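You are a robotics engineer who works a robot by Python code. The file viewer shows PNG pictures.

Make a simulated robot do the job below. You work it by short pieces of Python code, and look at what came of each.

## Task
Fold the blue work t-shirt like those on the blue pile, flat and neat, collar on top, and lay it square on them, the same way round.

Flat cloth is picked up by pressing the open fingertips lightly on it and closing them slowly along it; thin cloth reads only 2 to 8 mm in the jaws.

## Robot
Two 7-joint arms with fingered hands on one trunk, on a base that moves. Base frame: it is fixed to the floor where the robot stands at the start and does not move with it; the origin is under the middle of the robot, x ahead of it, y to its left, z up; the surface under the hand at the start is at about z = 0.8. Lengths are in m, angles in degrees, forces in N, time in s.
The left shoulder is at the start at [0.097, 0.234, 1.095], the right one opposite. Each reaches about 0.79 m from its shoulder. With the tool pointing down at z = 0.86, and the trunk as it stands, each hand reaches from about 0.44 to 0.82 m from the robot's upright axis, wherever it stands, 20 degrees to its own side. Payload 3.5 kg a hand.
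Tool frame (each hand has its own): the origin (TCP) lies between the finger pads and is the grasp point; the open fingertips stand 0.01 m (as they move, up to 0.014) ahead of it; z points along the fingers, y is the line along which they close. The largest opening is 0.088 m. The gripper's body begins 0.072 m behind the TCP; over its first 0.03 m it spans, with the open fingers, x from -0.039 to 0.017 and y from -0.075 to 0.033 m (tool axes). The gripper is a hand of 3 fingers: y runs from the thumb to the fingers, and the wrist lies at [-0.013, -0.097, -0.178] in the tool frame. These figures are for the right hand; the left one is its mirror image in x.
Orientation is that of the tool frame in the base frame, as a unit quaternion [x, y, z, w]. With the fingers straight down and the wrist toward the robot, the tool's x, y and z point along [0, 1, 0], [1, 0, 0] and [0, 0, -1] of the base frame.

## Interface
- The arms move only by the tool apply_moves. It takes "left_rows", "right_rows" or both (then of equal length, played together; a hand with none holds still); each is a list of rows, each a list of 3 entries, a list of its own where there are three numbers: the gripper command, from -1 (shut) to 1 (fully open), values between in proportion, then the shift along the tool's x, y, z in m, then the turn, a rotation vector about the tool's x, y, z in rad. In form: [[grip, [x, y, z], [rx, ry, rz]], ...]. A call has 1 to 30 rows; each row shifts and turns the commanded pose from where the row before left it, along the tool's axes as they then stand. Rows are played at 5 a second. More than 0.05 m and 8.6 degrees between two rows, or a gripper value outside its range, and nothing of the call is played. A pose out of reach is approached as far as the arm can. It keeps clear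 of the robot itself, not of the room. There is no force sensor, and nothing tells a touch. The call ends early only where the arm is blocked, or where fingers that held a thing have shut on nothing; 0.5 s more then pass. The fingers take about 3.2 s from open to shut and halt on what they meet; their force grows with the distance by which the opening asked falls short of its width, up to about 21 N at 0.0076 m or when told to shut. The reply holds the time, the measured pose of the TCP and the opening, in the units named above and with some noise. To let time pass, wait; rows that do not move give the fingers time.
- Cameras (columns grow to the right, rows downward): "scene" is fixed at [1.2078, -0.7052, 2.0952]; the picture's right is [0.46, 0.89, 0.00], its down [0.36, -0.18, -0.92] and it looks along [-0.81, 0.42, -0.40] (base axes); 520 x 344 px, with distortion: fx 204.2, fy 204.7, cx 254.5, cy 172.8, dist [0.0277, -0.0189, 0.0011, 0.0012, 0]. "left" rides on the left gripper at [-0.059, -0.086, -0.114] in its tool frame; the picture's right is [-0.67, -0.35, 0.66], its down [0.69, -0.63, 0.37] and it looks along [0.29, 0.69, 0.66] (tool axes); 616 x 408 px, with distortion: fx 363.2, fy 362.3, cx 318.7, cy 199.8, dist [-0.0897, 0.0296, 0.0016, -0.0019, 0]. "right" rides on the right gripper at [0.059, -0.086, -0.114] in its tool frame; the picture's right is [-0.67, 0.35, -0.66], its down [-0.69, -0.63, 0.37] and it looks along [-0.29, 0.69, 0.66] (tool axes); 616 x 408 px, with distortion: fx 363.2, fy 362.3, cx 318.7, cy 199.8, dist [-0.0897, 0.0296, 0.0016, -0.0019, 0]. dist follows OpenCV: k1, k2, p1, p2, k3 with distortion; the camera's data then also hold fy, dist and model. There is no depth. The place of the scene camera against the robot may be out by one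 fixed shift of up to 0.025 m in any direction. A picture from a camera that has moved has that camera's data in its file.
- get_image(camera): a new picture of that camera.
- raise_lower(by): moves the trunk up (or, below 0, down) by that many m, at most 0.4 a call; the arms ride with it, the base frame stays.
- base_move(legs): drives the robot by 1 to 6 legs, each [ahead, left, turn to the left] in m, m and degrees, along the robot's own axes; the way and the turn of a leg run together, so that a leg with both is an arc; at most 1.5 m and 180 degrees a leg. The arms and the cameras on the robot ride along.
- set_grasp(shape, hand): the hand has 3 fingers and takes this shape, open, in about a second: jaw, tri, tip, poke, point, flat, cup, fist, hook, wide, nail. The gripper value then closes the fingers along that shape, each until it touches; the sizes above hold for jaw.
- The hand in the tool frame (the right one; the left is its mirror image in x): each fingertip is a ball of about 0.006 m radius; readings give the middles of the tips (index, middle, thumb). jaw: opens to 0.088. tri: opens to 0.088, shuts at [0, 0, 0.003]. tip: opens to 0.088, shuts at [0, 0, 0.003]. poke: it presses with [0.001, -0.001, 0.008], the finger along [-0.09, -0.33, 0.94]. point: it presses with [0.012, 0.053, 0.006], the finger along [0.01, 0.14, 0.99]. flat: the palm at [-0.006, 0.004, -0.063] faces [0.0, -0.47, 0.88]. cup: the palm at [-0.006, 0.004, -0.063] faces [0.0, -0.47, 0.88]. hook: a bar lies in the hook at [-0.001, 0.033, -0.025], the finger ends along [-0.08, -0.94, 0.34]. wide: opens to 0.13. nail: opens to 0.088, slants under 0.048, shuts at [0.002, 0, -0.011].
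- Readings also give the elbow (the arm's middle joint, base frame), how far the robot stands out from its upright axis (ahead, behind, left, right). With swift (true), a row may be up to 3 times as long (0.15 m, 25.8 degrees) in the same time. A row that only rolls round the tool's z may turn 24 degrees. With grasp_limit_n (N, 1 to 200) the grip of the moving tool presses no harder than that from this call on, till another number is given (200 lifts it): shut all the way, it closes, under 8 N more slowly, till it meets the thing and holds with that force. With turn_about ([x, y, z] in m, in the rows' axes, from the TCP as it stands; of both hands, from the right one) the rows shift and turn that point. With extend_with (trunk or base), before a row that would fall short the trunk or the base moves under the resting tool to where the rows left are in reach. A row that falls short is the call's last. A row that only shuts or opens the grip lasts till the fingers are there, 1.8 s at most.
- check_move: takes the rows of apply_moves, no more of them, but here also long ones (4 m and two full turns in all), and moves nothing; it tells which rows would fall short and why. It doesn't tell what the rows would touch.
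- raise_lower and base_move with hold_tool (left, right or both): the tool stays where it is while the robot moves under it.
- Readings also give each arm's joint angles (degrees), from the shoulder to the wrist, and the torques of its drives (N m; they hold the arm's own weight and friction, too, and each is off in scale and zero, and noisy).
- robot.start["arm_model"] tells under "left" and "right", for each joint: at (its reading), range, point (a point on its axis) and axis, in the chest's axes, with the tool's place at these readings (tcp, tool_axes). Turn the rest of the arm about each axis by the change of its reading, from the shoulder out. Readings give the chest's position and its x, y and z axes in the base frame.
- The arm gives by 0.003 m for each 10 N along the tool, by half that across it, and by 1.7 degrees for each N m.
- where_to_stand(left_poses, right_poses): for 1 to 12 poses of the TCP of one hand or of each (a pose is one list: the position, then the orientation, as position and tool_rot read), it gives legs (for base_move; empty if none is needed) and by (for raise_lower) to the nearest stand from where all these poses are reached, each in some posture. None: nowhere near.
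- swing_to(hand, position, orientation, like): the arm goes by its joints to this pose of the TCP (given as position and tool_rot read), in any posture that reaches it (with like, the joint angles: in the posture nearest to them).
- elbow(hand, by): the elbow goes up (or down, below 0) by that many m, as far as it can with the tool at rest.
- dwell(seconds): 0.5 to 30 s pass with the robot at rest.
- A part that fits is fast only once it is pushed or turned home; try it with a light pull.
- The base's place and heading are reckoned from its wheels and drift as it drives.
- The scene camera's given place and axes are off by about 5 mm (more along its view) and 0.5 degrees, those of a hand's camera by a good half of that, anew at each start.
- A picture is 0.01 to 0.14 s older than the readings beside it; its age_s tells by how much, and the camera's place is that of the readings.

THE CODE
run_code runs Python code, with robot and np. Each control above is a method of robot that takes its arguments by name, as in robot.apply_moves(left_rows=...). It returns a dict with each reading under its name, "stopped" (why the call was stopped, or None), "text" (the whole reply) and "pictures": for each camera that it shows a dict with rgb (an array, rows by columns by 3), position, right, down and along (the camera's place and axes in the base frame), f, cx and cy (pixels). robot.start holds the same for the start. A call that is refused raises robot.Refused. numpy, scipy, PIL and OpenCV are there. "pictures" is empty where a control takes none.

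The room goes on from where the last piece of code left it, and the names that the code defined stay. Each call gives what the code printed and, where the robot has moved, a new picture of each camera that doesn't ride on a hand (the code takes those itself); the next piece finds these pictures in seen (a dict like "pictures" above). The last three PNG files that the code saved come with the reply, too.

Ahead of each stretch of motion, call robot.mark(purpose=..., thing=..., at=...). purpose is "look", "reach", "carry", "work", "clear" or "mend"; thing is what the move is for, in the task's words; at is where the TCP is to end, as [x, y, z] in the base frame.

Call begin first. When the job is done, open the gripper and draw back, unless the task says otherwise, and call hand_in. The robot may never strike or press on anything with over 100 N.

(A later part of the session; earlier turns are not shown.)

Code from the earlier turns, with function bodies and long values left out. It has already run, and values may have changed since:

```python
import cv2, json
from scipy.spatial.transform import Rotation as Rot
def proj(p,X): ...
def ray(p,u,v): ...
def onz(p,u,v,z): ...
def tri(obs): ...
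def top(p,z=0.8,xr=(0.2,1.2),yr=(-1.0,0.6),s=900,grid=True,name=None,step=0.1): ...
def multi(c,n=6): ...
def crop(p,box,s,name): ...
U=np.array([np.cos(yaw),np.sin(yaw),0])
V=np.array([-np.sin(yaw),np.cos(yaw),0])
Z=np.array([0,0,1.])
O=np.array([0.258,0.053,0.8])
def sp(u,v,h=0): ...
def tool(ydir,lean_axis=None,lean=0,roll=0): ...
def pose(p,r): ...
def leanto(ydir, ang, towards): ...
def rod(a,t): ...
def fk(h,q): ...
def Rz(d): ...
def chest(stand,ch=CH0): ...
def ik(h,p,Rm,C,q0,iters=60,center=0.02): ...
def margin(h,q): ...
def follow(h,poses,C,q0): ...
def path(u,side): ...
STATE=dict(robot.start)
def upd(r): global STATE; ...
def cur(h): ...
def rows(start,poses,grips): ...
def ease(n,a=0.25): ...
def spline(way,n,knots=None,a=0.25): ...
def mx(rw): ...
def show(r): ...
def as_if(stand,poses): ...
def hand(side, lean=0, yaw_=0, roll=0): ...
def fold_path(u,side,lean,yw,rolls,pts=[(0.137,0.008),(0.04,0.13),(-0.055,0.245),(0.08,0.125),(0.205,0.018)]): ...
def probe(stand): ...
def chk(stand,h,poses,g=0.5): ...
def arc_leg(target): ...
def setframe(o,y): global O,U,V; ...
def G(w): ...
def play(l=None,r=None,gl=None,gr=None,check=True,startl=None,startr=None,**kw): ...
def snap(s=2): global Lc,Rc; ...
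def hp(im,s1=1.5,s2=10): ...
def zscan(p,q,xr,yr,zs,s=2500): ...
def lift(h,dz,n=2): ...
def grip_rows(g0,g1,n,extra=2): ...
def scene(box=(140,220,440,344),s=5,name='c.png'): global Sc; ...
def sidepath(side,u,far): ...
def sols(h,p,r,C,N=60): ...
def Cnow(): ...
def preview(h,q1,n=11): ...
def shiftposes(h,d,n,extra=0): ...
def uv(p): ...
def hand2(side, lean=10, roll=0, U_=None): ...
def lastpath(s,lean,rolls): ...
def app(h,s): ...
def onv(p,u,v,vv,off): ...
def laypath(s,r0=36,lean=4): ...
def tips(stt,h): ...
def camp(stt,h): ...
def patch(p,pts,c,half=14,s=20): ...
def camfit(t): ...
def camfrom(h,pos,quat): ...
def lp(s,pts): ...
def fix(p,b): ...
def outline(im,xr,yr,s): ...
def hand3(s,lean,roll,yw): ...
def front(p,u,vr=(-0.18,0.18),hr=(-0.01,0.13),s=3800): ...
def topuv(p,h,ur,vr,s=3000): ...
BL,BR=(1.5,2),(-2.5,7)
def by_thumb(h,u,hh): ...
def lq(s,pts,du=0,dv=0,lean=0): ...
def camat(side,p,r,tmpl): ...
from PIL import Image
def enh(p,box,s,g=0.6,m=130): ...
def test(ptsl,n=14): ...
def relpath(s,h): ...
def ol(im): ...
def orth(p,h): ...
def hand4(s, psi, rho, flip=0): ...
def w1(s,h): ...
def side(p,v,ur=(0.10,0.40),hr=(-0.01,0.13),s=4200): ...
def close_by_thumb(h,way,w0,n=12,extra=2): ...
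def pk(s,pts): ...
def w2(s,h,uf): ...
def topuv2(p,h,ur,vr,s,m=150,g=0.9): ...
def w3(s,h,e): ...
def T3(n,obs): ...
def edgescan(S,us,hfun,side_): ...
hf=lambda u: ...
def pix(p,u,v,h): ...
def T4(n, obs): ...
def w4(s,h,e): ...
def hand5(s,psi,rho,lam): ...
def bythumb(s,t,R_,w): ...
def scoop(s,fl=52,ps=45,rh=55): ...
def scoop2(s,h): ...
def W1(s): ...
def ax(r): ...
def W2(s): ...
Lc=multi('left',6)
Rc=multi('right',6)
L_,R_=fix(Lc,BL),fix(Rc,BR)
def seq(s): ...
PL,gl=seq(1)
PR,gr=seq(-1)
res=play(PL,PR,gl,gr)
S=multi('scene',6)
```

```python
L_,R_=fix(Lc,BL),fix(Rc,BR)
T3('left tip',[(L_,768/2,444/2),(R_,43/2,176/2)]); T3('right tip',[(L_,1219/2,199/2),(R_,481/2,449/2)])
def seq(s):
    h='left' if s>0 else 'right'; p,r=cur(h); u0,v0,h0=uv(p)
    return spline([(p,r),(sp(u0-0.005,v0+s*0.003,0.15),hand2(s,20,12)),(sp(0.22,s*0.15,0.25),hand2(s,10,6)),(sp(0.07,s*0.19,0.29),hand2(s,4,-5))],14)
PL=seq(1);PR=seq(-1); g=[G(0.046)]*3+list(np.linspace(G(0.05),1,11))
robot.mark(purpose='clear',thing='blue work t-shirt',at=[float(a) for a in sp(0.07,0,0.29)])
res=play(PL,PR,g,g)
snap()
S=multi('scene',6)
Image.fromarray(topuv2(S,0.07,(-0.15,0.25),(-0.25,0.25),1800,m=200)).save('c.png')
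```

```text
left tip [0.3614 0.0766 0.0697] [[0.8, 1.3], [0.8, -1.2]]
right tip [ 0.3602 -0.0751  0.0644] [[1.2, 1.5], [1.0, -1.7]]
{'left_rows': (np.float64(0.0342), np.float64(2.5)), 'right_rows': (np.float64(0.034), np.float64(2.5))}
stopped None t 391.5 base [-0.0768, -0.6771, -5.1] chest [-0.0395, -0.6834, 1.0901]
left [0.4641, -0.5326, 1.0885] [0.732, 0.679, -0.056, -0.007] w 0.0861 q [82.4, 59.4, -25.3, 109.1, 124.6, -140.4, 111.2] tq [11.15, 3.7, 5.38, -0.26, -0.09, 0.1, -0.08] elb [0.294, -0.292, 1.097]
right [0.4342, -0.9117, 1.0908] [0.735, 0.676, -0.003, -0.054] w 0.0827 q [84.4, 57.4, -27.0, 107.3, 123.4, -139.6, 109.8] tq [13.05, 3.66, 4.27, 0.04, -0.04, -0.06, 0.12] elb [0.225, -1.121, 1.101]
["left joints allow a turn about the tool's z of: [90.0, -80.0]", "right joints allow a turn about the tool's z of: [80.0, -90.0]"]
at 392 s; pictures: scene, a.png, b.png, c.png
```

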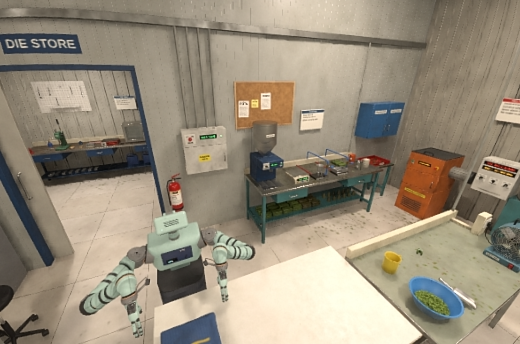

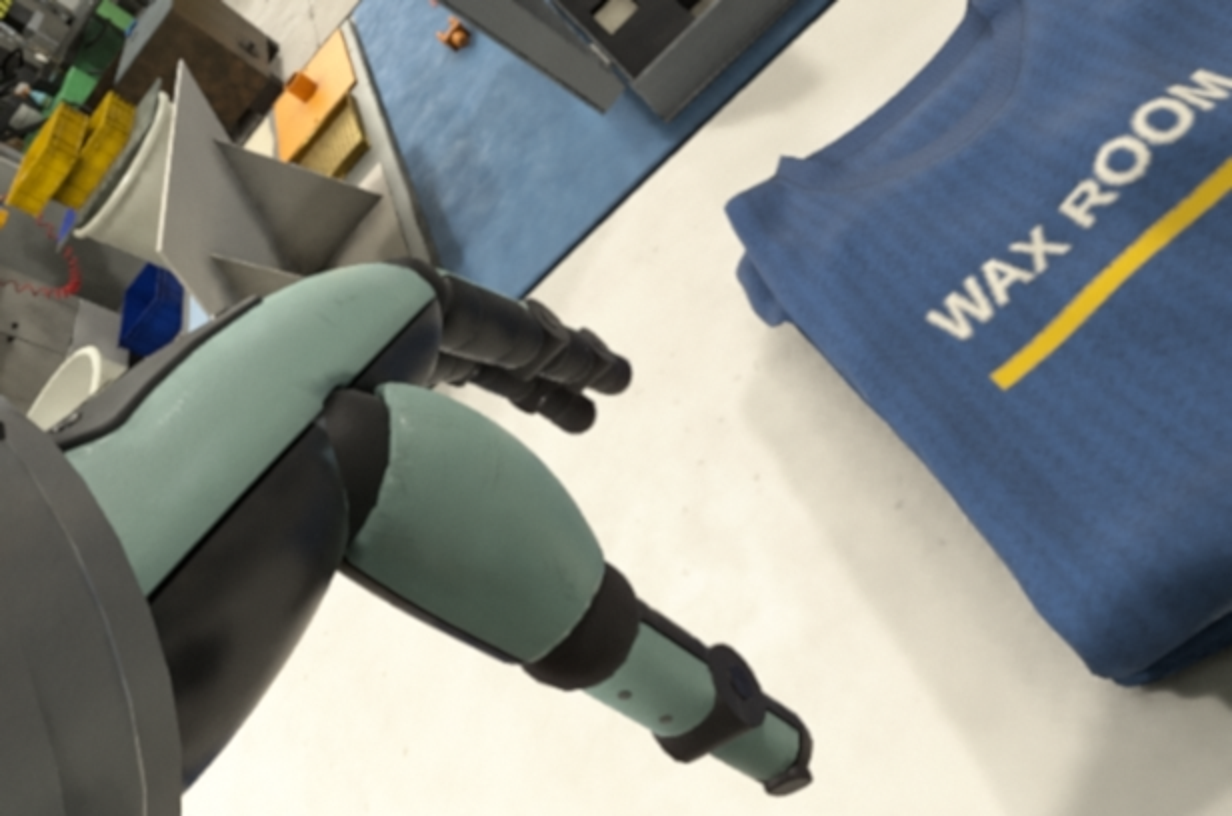

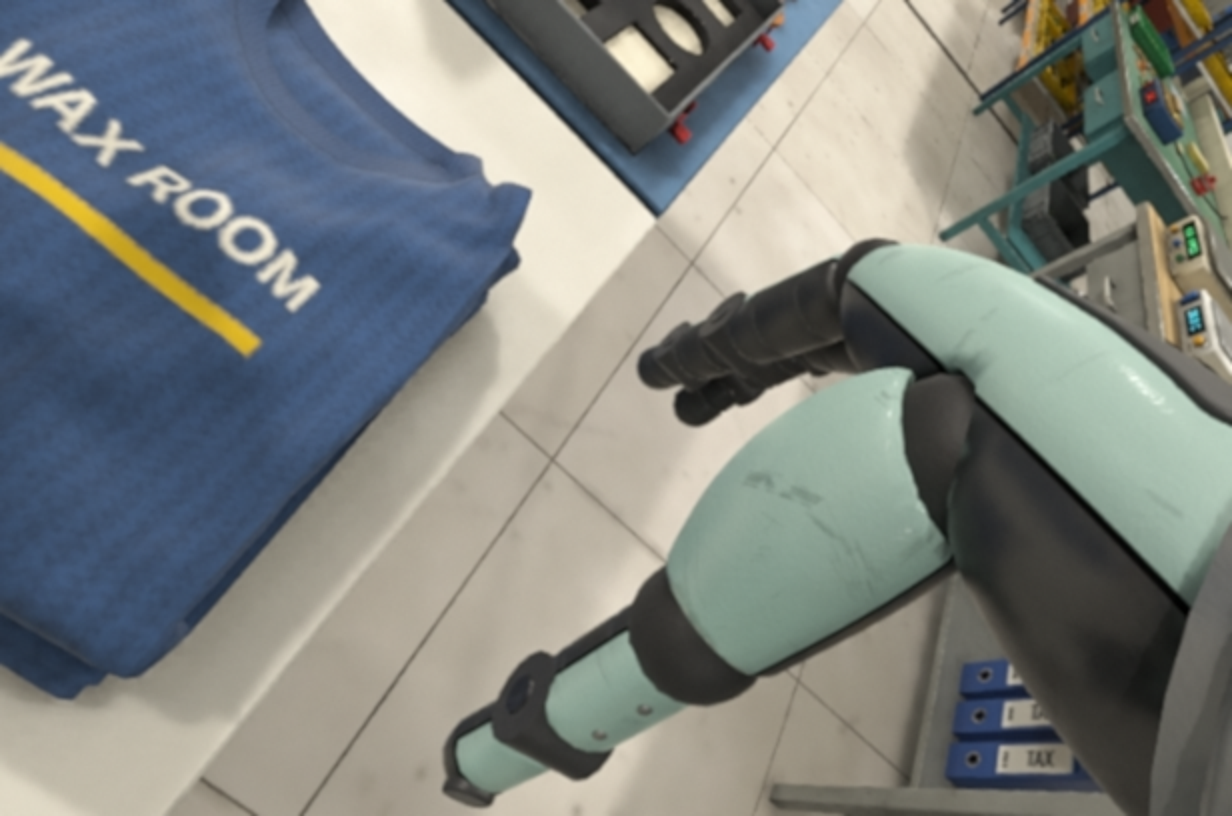

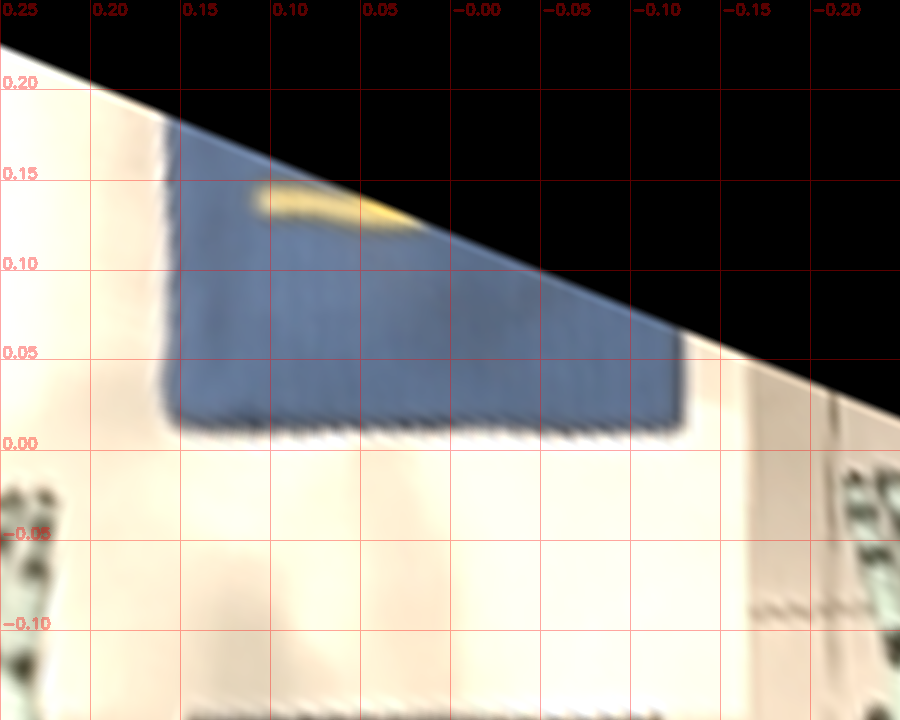

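```python
Lc=multi('left',6);Rc=multi('right',6)
L_,R_=fix(Lc,BL),fix(Rc,BR)
print(uv(Lc['position']),uv(Rc['position']))
a=topuv2(L_,0.08,(-0.05,0.42),(-0.2,0.2),1900,m=190); b=topuv2(R_,0.08,(-0.05,0.42),(-0.2,0.2),1900,m=190)
Image.fromarray(np.hstack([a,b])).save('a.png')
# height of the top by plane sweep on the printed area
def gray(p,h,ur,vr,s=1500):
    H=int((ur[1]-ur[0])*s);W=int((vr[1]-vr[0])*s)
    uu=ur[1]-(np.arange(H)+.5)/s; vv=vr[1]-(np.arange(W)+.5)/s
    q=proj(p,O+h*Z+uu[:,None,None]*U+vv[None,:,None]*V).astype(np.float32)
    g=cv2.remap(p['rgb'].astype(np.float32).mean(2),q[...,0],q[...,1],cv2.INTER_LINEAR,borderValue=np.nan); return g
for (u0,v0) in [(0.185,0.06),(0.185,0.02),(0.185,-0.02),(0.185,-0.06),(0.29,0.04),(0.29,-0.04)]:
    best=[]
    for h in np.arange(0.04,0.13,0.002):
        x=gray(L_,h,(u0-.025,u0+.025),(v0-.025,v0+.025));y=gray(R_,h,(u0-.025,u0+.025),(v0-.025,v0+.025)); m=np.isfinite(x+y)
        if m.sum()>1500: best.append((np.corrcoef(x[m],y[m])[0,1],h))
    print(u0,v0,np.round(max(best),3) if best else None)
Image.fromarray(np.hstack([enh(Lc,(340,40,616,360),3,0.7,200),enh(Rc,(0,40,290,360),3,0.7,200)])).save('b.png')
```

```text
[-0.0046  0.1399  0.4127] [-0.0054 -0.1399  0.4165]
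0.185 0.06 [0.632 0.08 ]
0.185 0.02 [0.478 0.08 ]
0.185 -0.02 [0.724 0.056]
0.185 -0.06 [0.588 0.124]
0.29 0.04 [0.832 0.106]
0.29 -0.04 [0.635 0.078]
at 392 s; pictures: a.png, b.png
```

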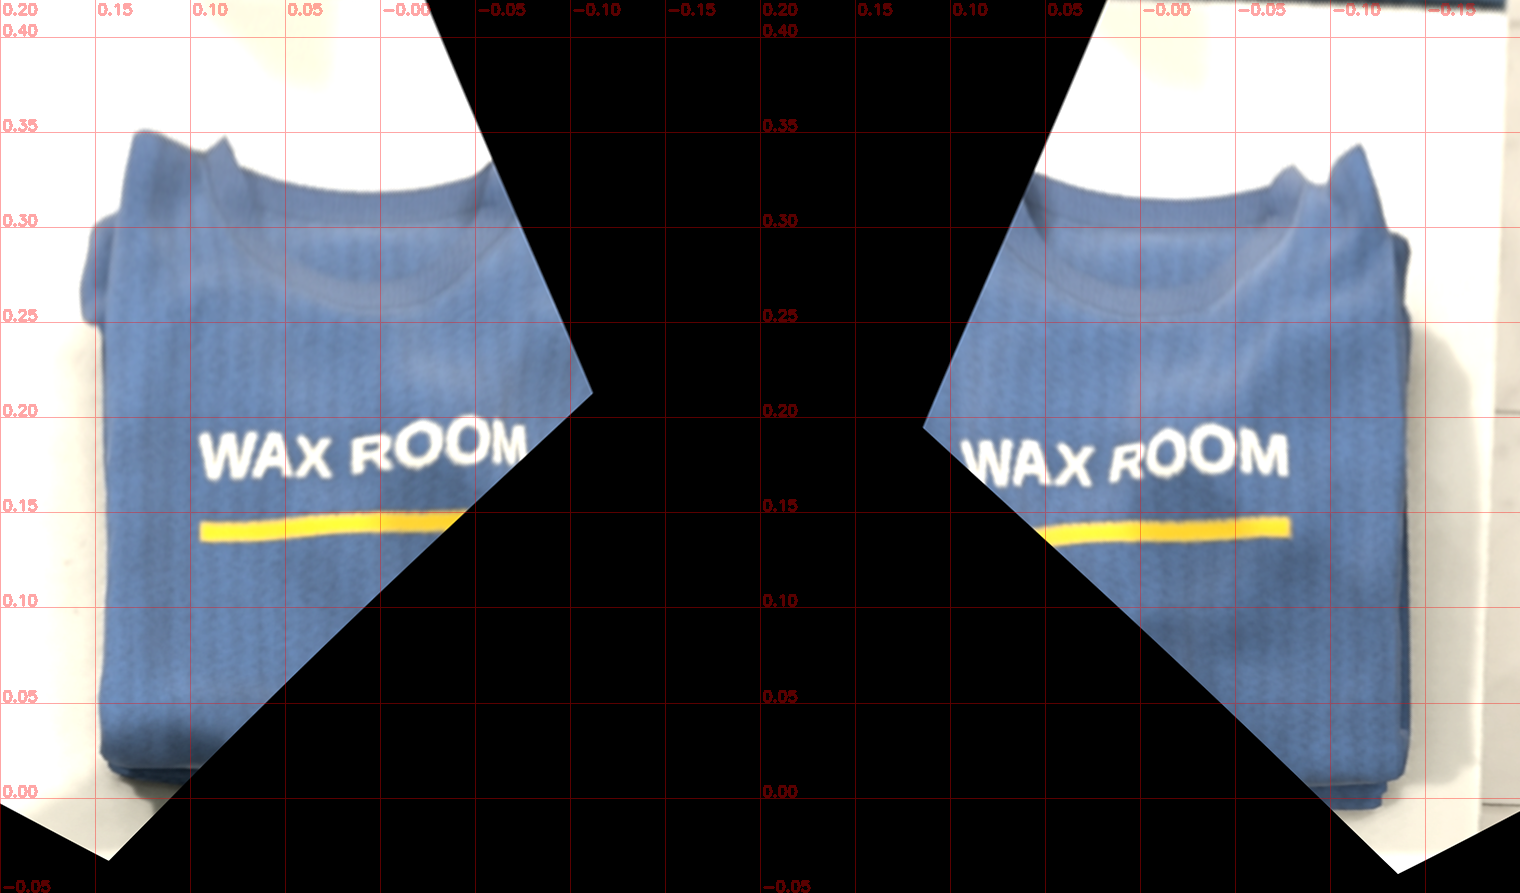

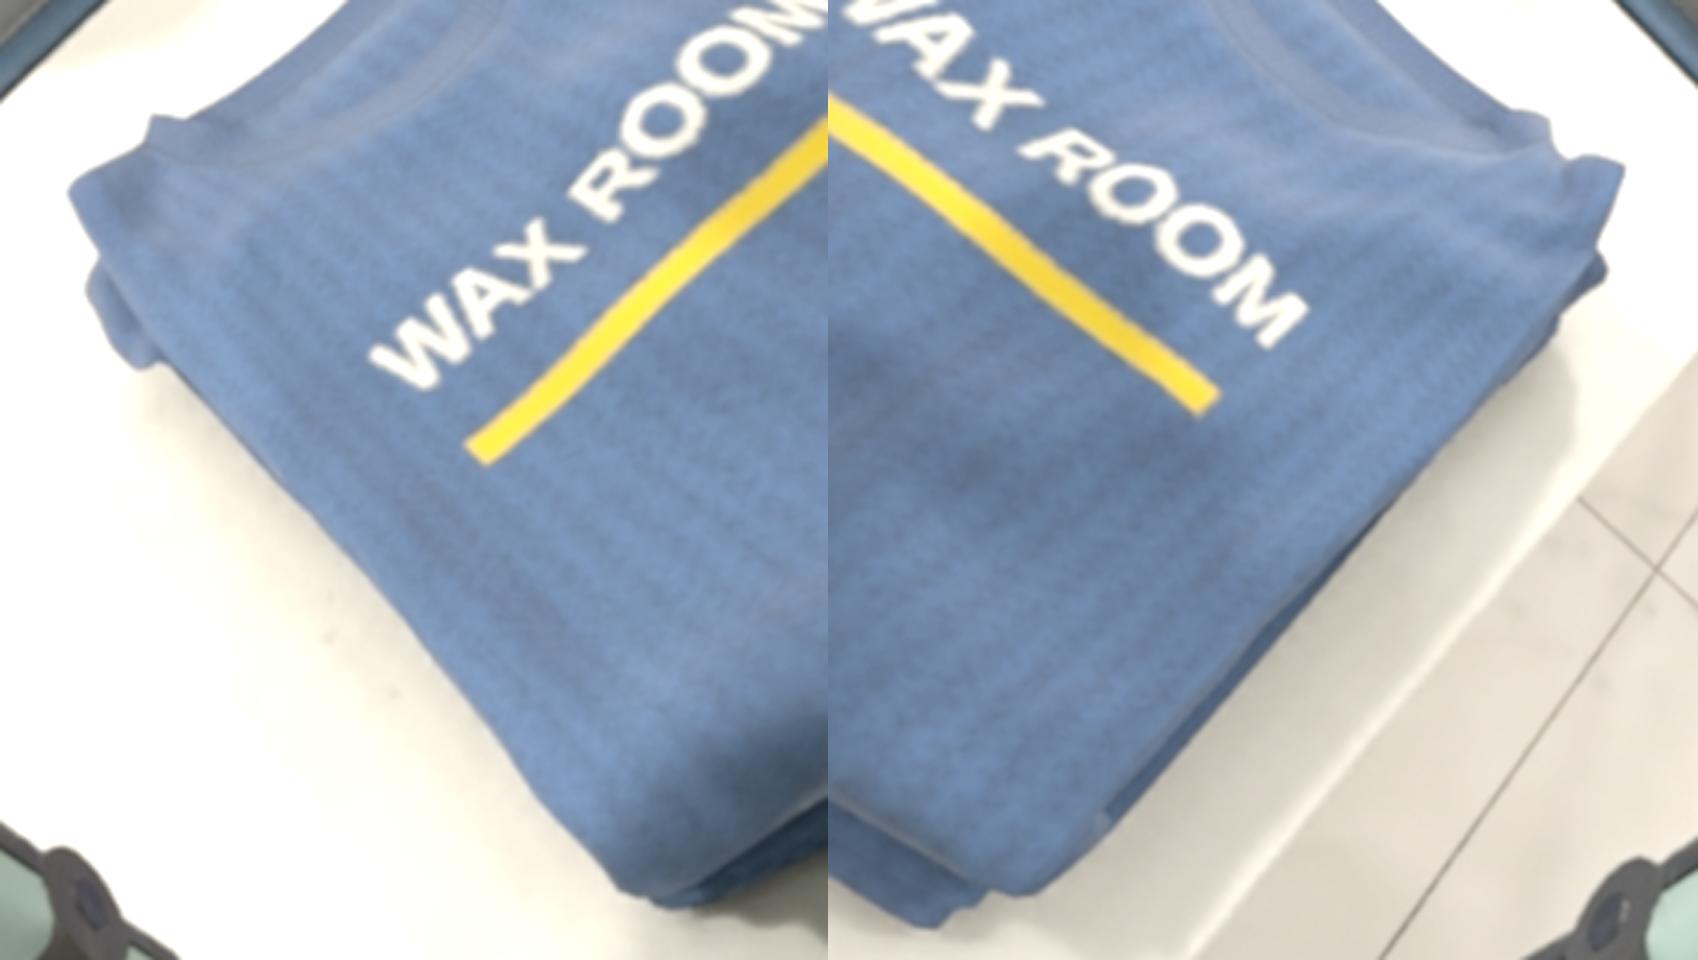

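```python
def camat(P,h,p,q):
    p0,r0=cur(h); r1=Rot.from_quat(q); d=r1*r0.inv(); Q=dict(P)
    Q['position']=np.array(p)+d.apply(np.array(P['position'])-p0)
    for k in('right','down','along'): Q[k]=d.apply(P[k])
    return Q
Lp=camat(L_,'left',[0.7095,-0.6329,0.9027],[0.728,0.653,-0.083,0.19]); Rp=camat(R_,'right',[0.6913,-0.8557,0.9031],[0.707,0.675,0.199,-0.067])
T3('right shoulder',[(Rp,626/2,514/2),(R_,530/2,190/2)])
T3('left shoulder',[(Lp,600/2,532/2),(L_,727/2,207/2)])
T3('left collar tip',[(Lp,768/2,444/2),(L_,782/2,157/2)])
T3('right collar tip',[(Rp,481/2,449/2),(R_,478/2,157/2)])
T3('right hem corner',[(Rp,638/2,708/2),(R_,519/2,252/2)])
Image.fromarray(np.hstack([enh(Lc,(350,55,440,185),8,0.7,200),enh(Rc,(205,55,295,185),8,0.7,200)])).save('a.png')
# height map of the printed area by small-window matching
for (u0,v0) in [(0.18,0.075),(0.18,0.045),(0.18,0.01),(0.185,-0.025),(0.185,-0.05),(0.27,0.0),(0.31,0.0)]:
    best=[]
    for h in np.arange(0.05,0.115,0.002):
      for du in(0.002,0.004,0.006):
        x=gray(L_,h,(u0-.02+du,u0+.02+du),(v0-.0151,v0+.0151));y=gray(R_,h,(u0-.02,u0+.02),(v0-.0151,v0+.0151))
        n=min(len(x),len(y)); x=x[:n];y=y[:n]; m=np.isfinite(x+y)
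        if m.sum()>1200: best.append((np.corrcoef(x[m],y[m])[0,1],h,du))
    print(u0,v0,np.round(max(best),3) if best else None)
scene((130,270,250,344),10)
```

```text
right shoulder [ 0.3347 -0.117   0.0911] [[-2.3, 2.8], [1.1, -0.8]]
left shoulder [0.3556 0.1278 0.0759] [[2.4, 3.7], [-1.3, -1.2]]
left collar tip [ 0.483   0.0589 -0.0494] [[0.1, 0.0], [-0.1, 0.0]]
right collar tip [ 0.4905 -0.0506 -0.0761] [[0.5, 0.4], [-0.2, -0.3]]
right hem corner [ 0.302  -0.1382  0.0764] [[-1.8, 0.9], [0.7, -0.1]]
0.18 0.075 [0.856 0.08  0.004]
0.18 0.045 [0.924 0.08  0.004]
0.18 0.01 [0.851 0.082 0.004]
0.185 -0.025 [0.899 0.09  0.004]
0.185 -0.05 [0.841 0.088 0.004]
0.27 0.0 [0.924 0.092 0.004]
0.31 0.0 [0.981 0.074 0.004]
at 392 s; pictures: a.png, c.png
```

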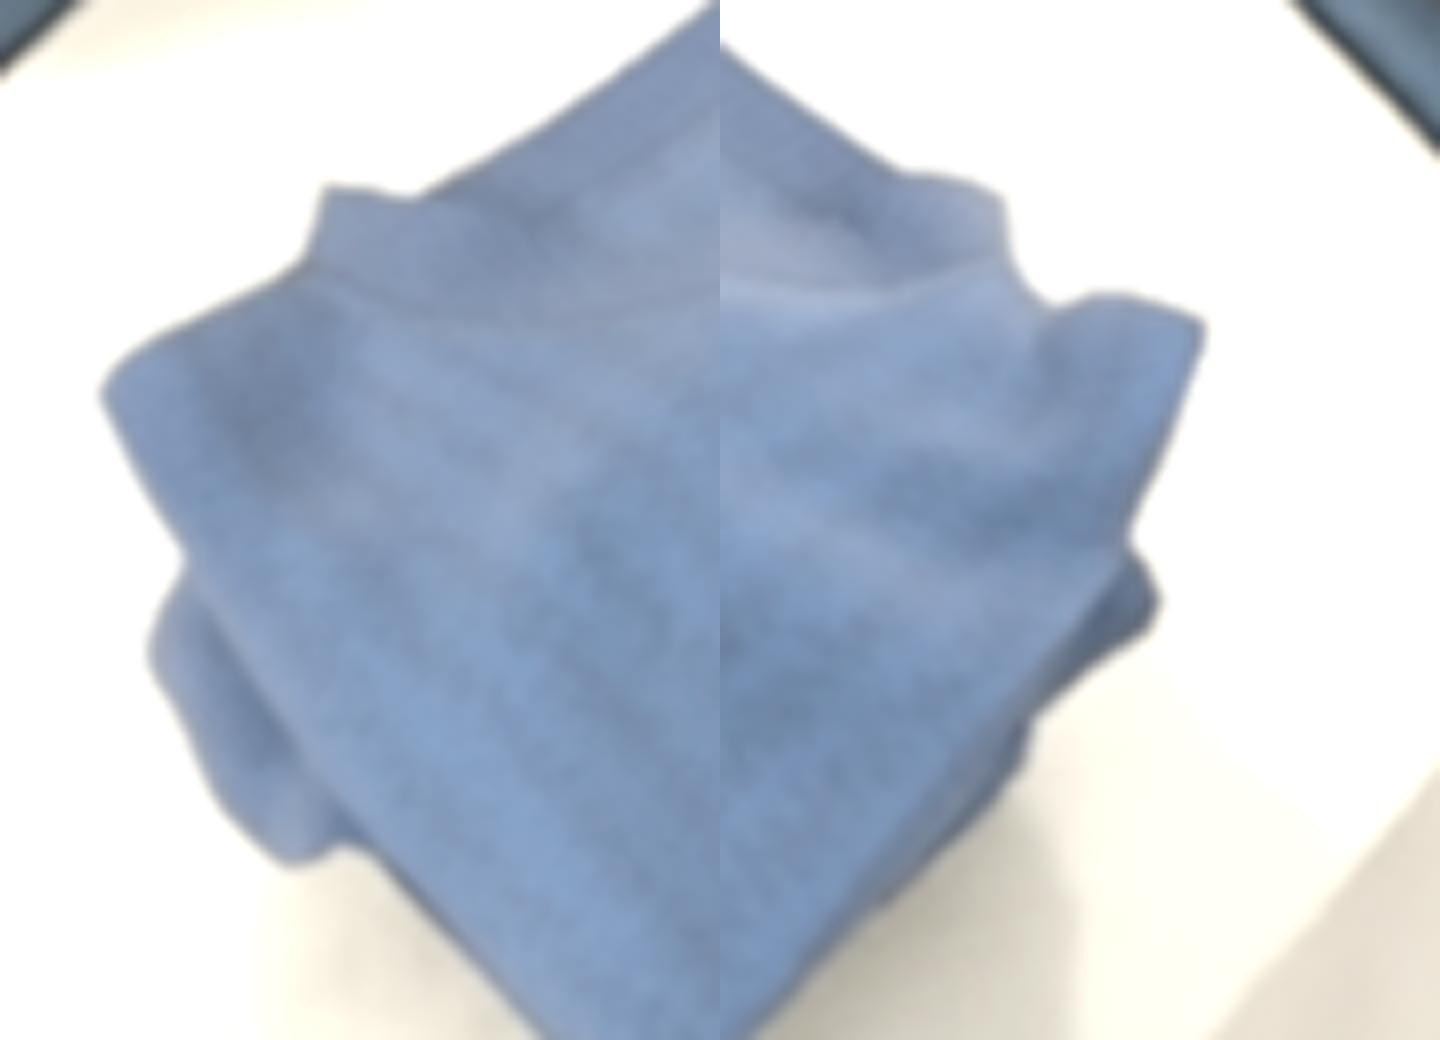

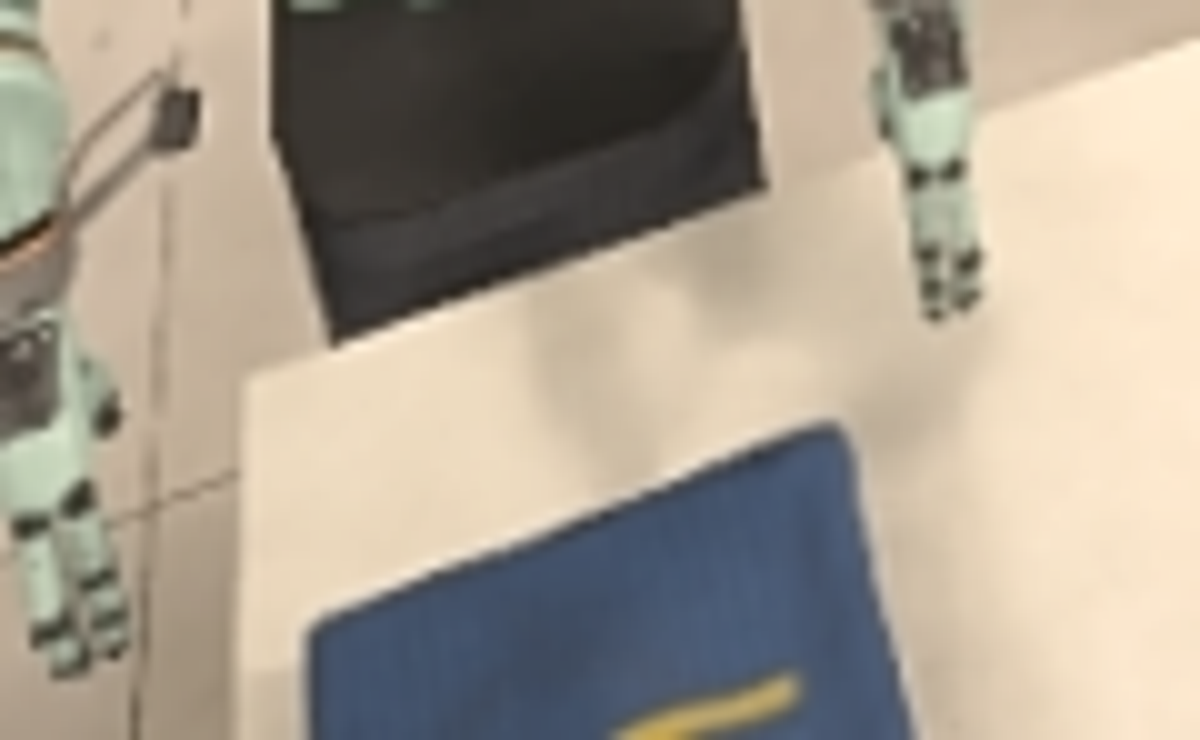

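```python
S=multi('scene',6); S0=robot.start['pictures']['scene']['rgb']
im=np.vstack([cv2.resize(np.array(x)[150:344],None,fx=2.6,fy=2.6,interpolation=cv2.INTER_CUBIC) for x in (S0,S['rgb'])])
Image.fromarray(im.astype(np.uint8)).save('a.png')
```

```text
at 392 s; pictures: a.png
```

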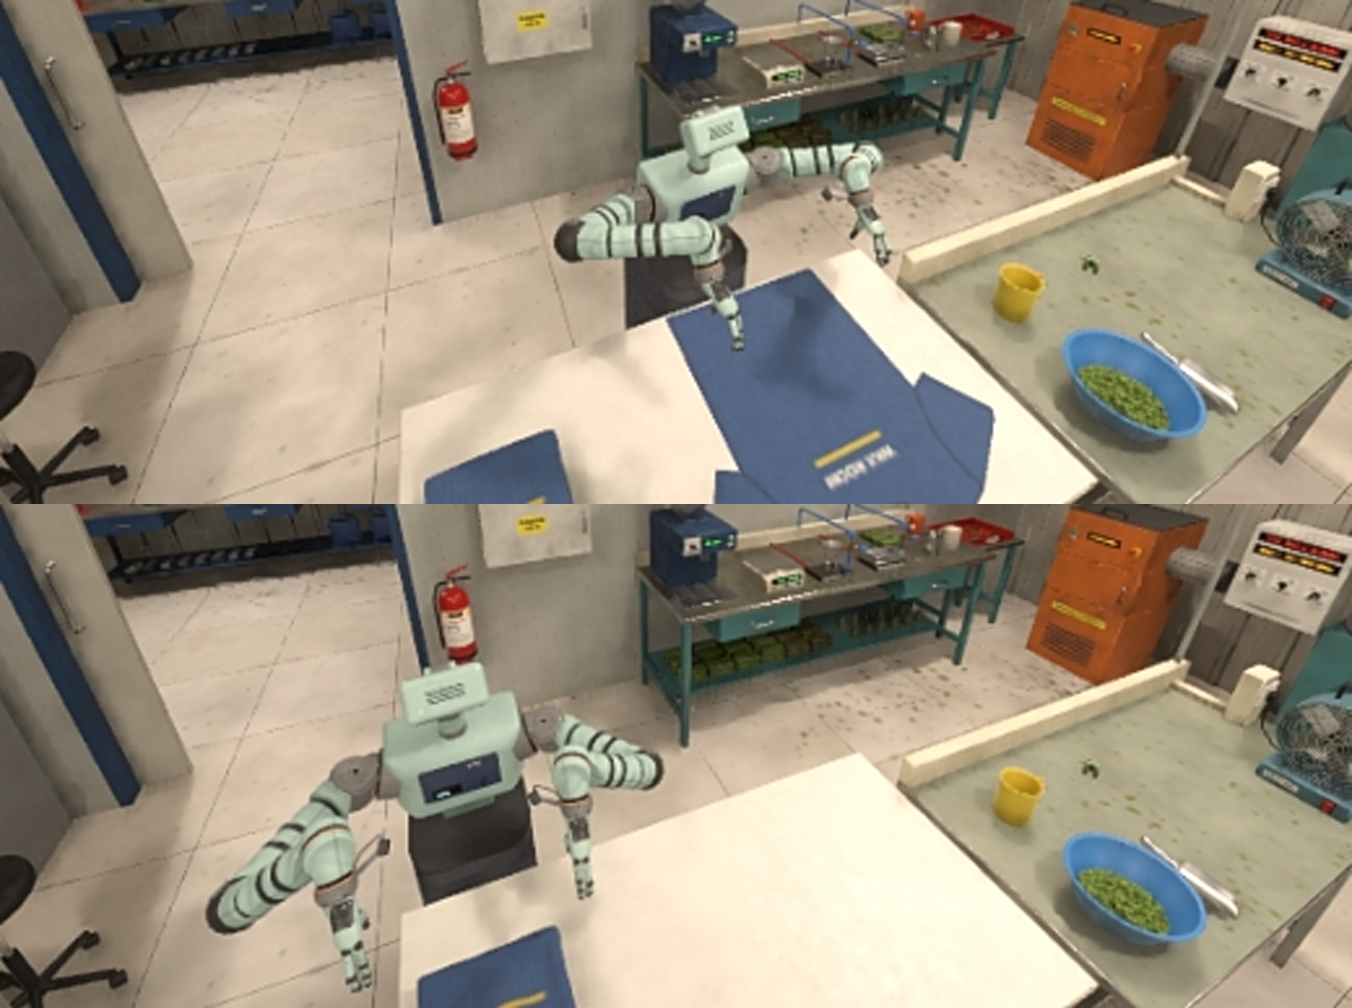

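Request:
hand_in()

```text
Handed in.
```

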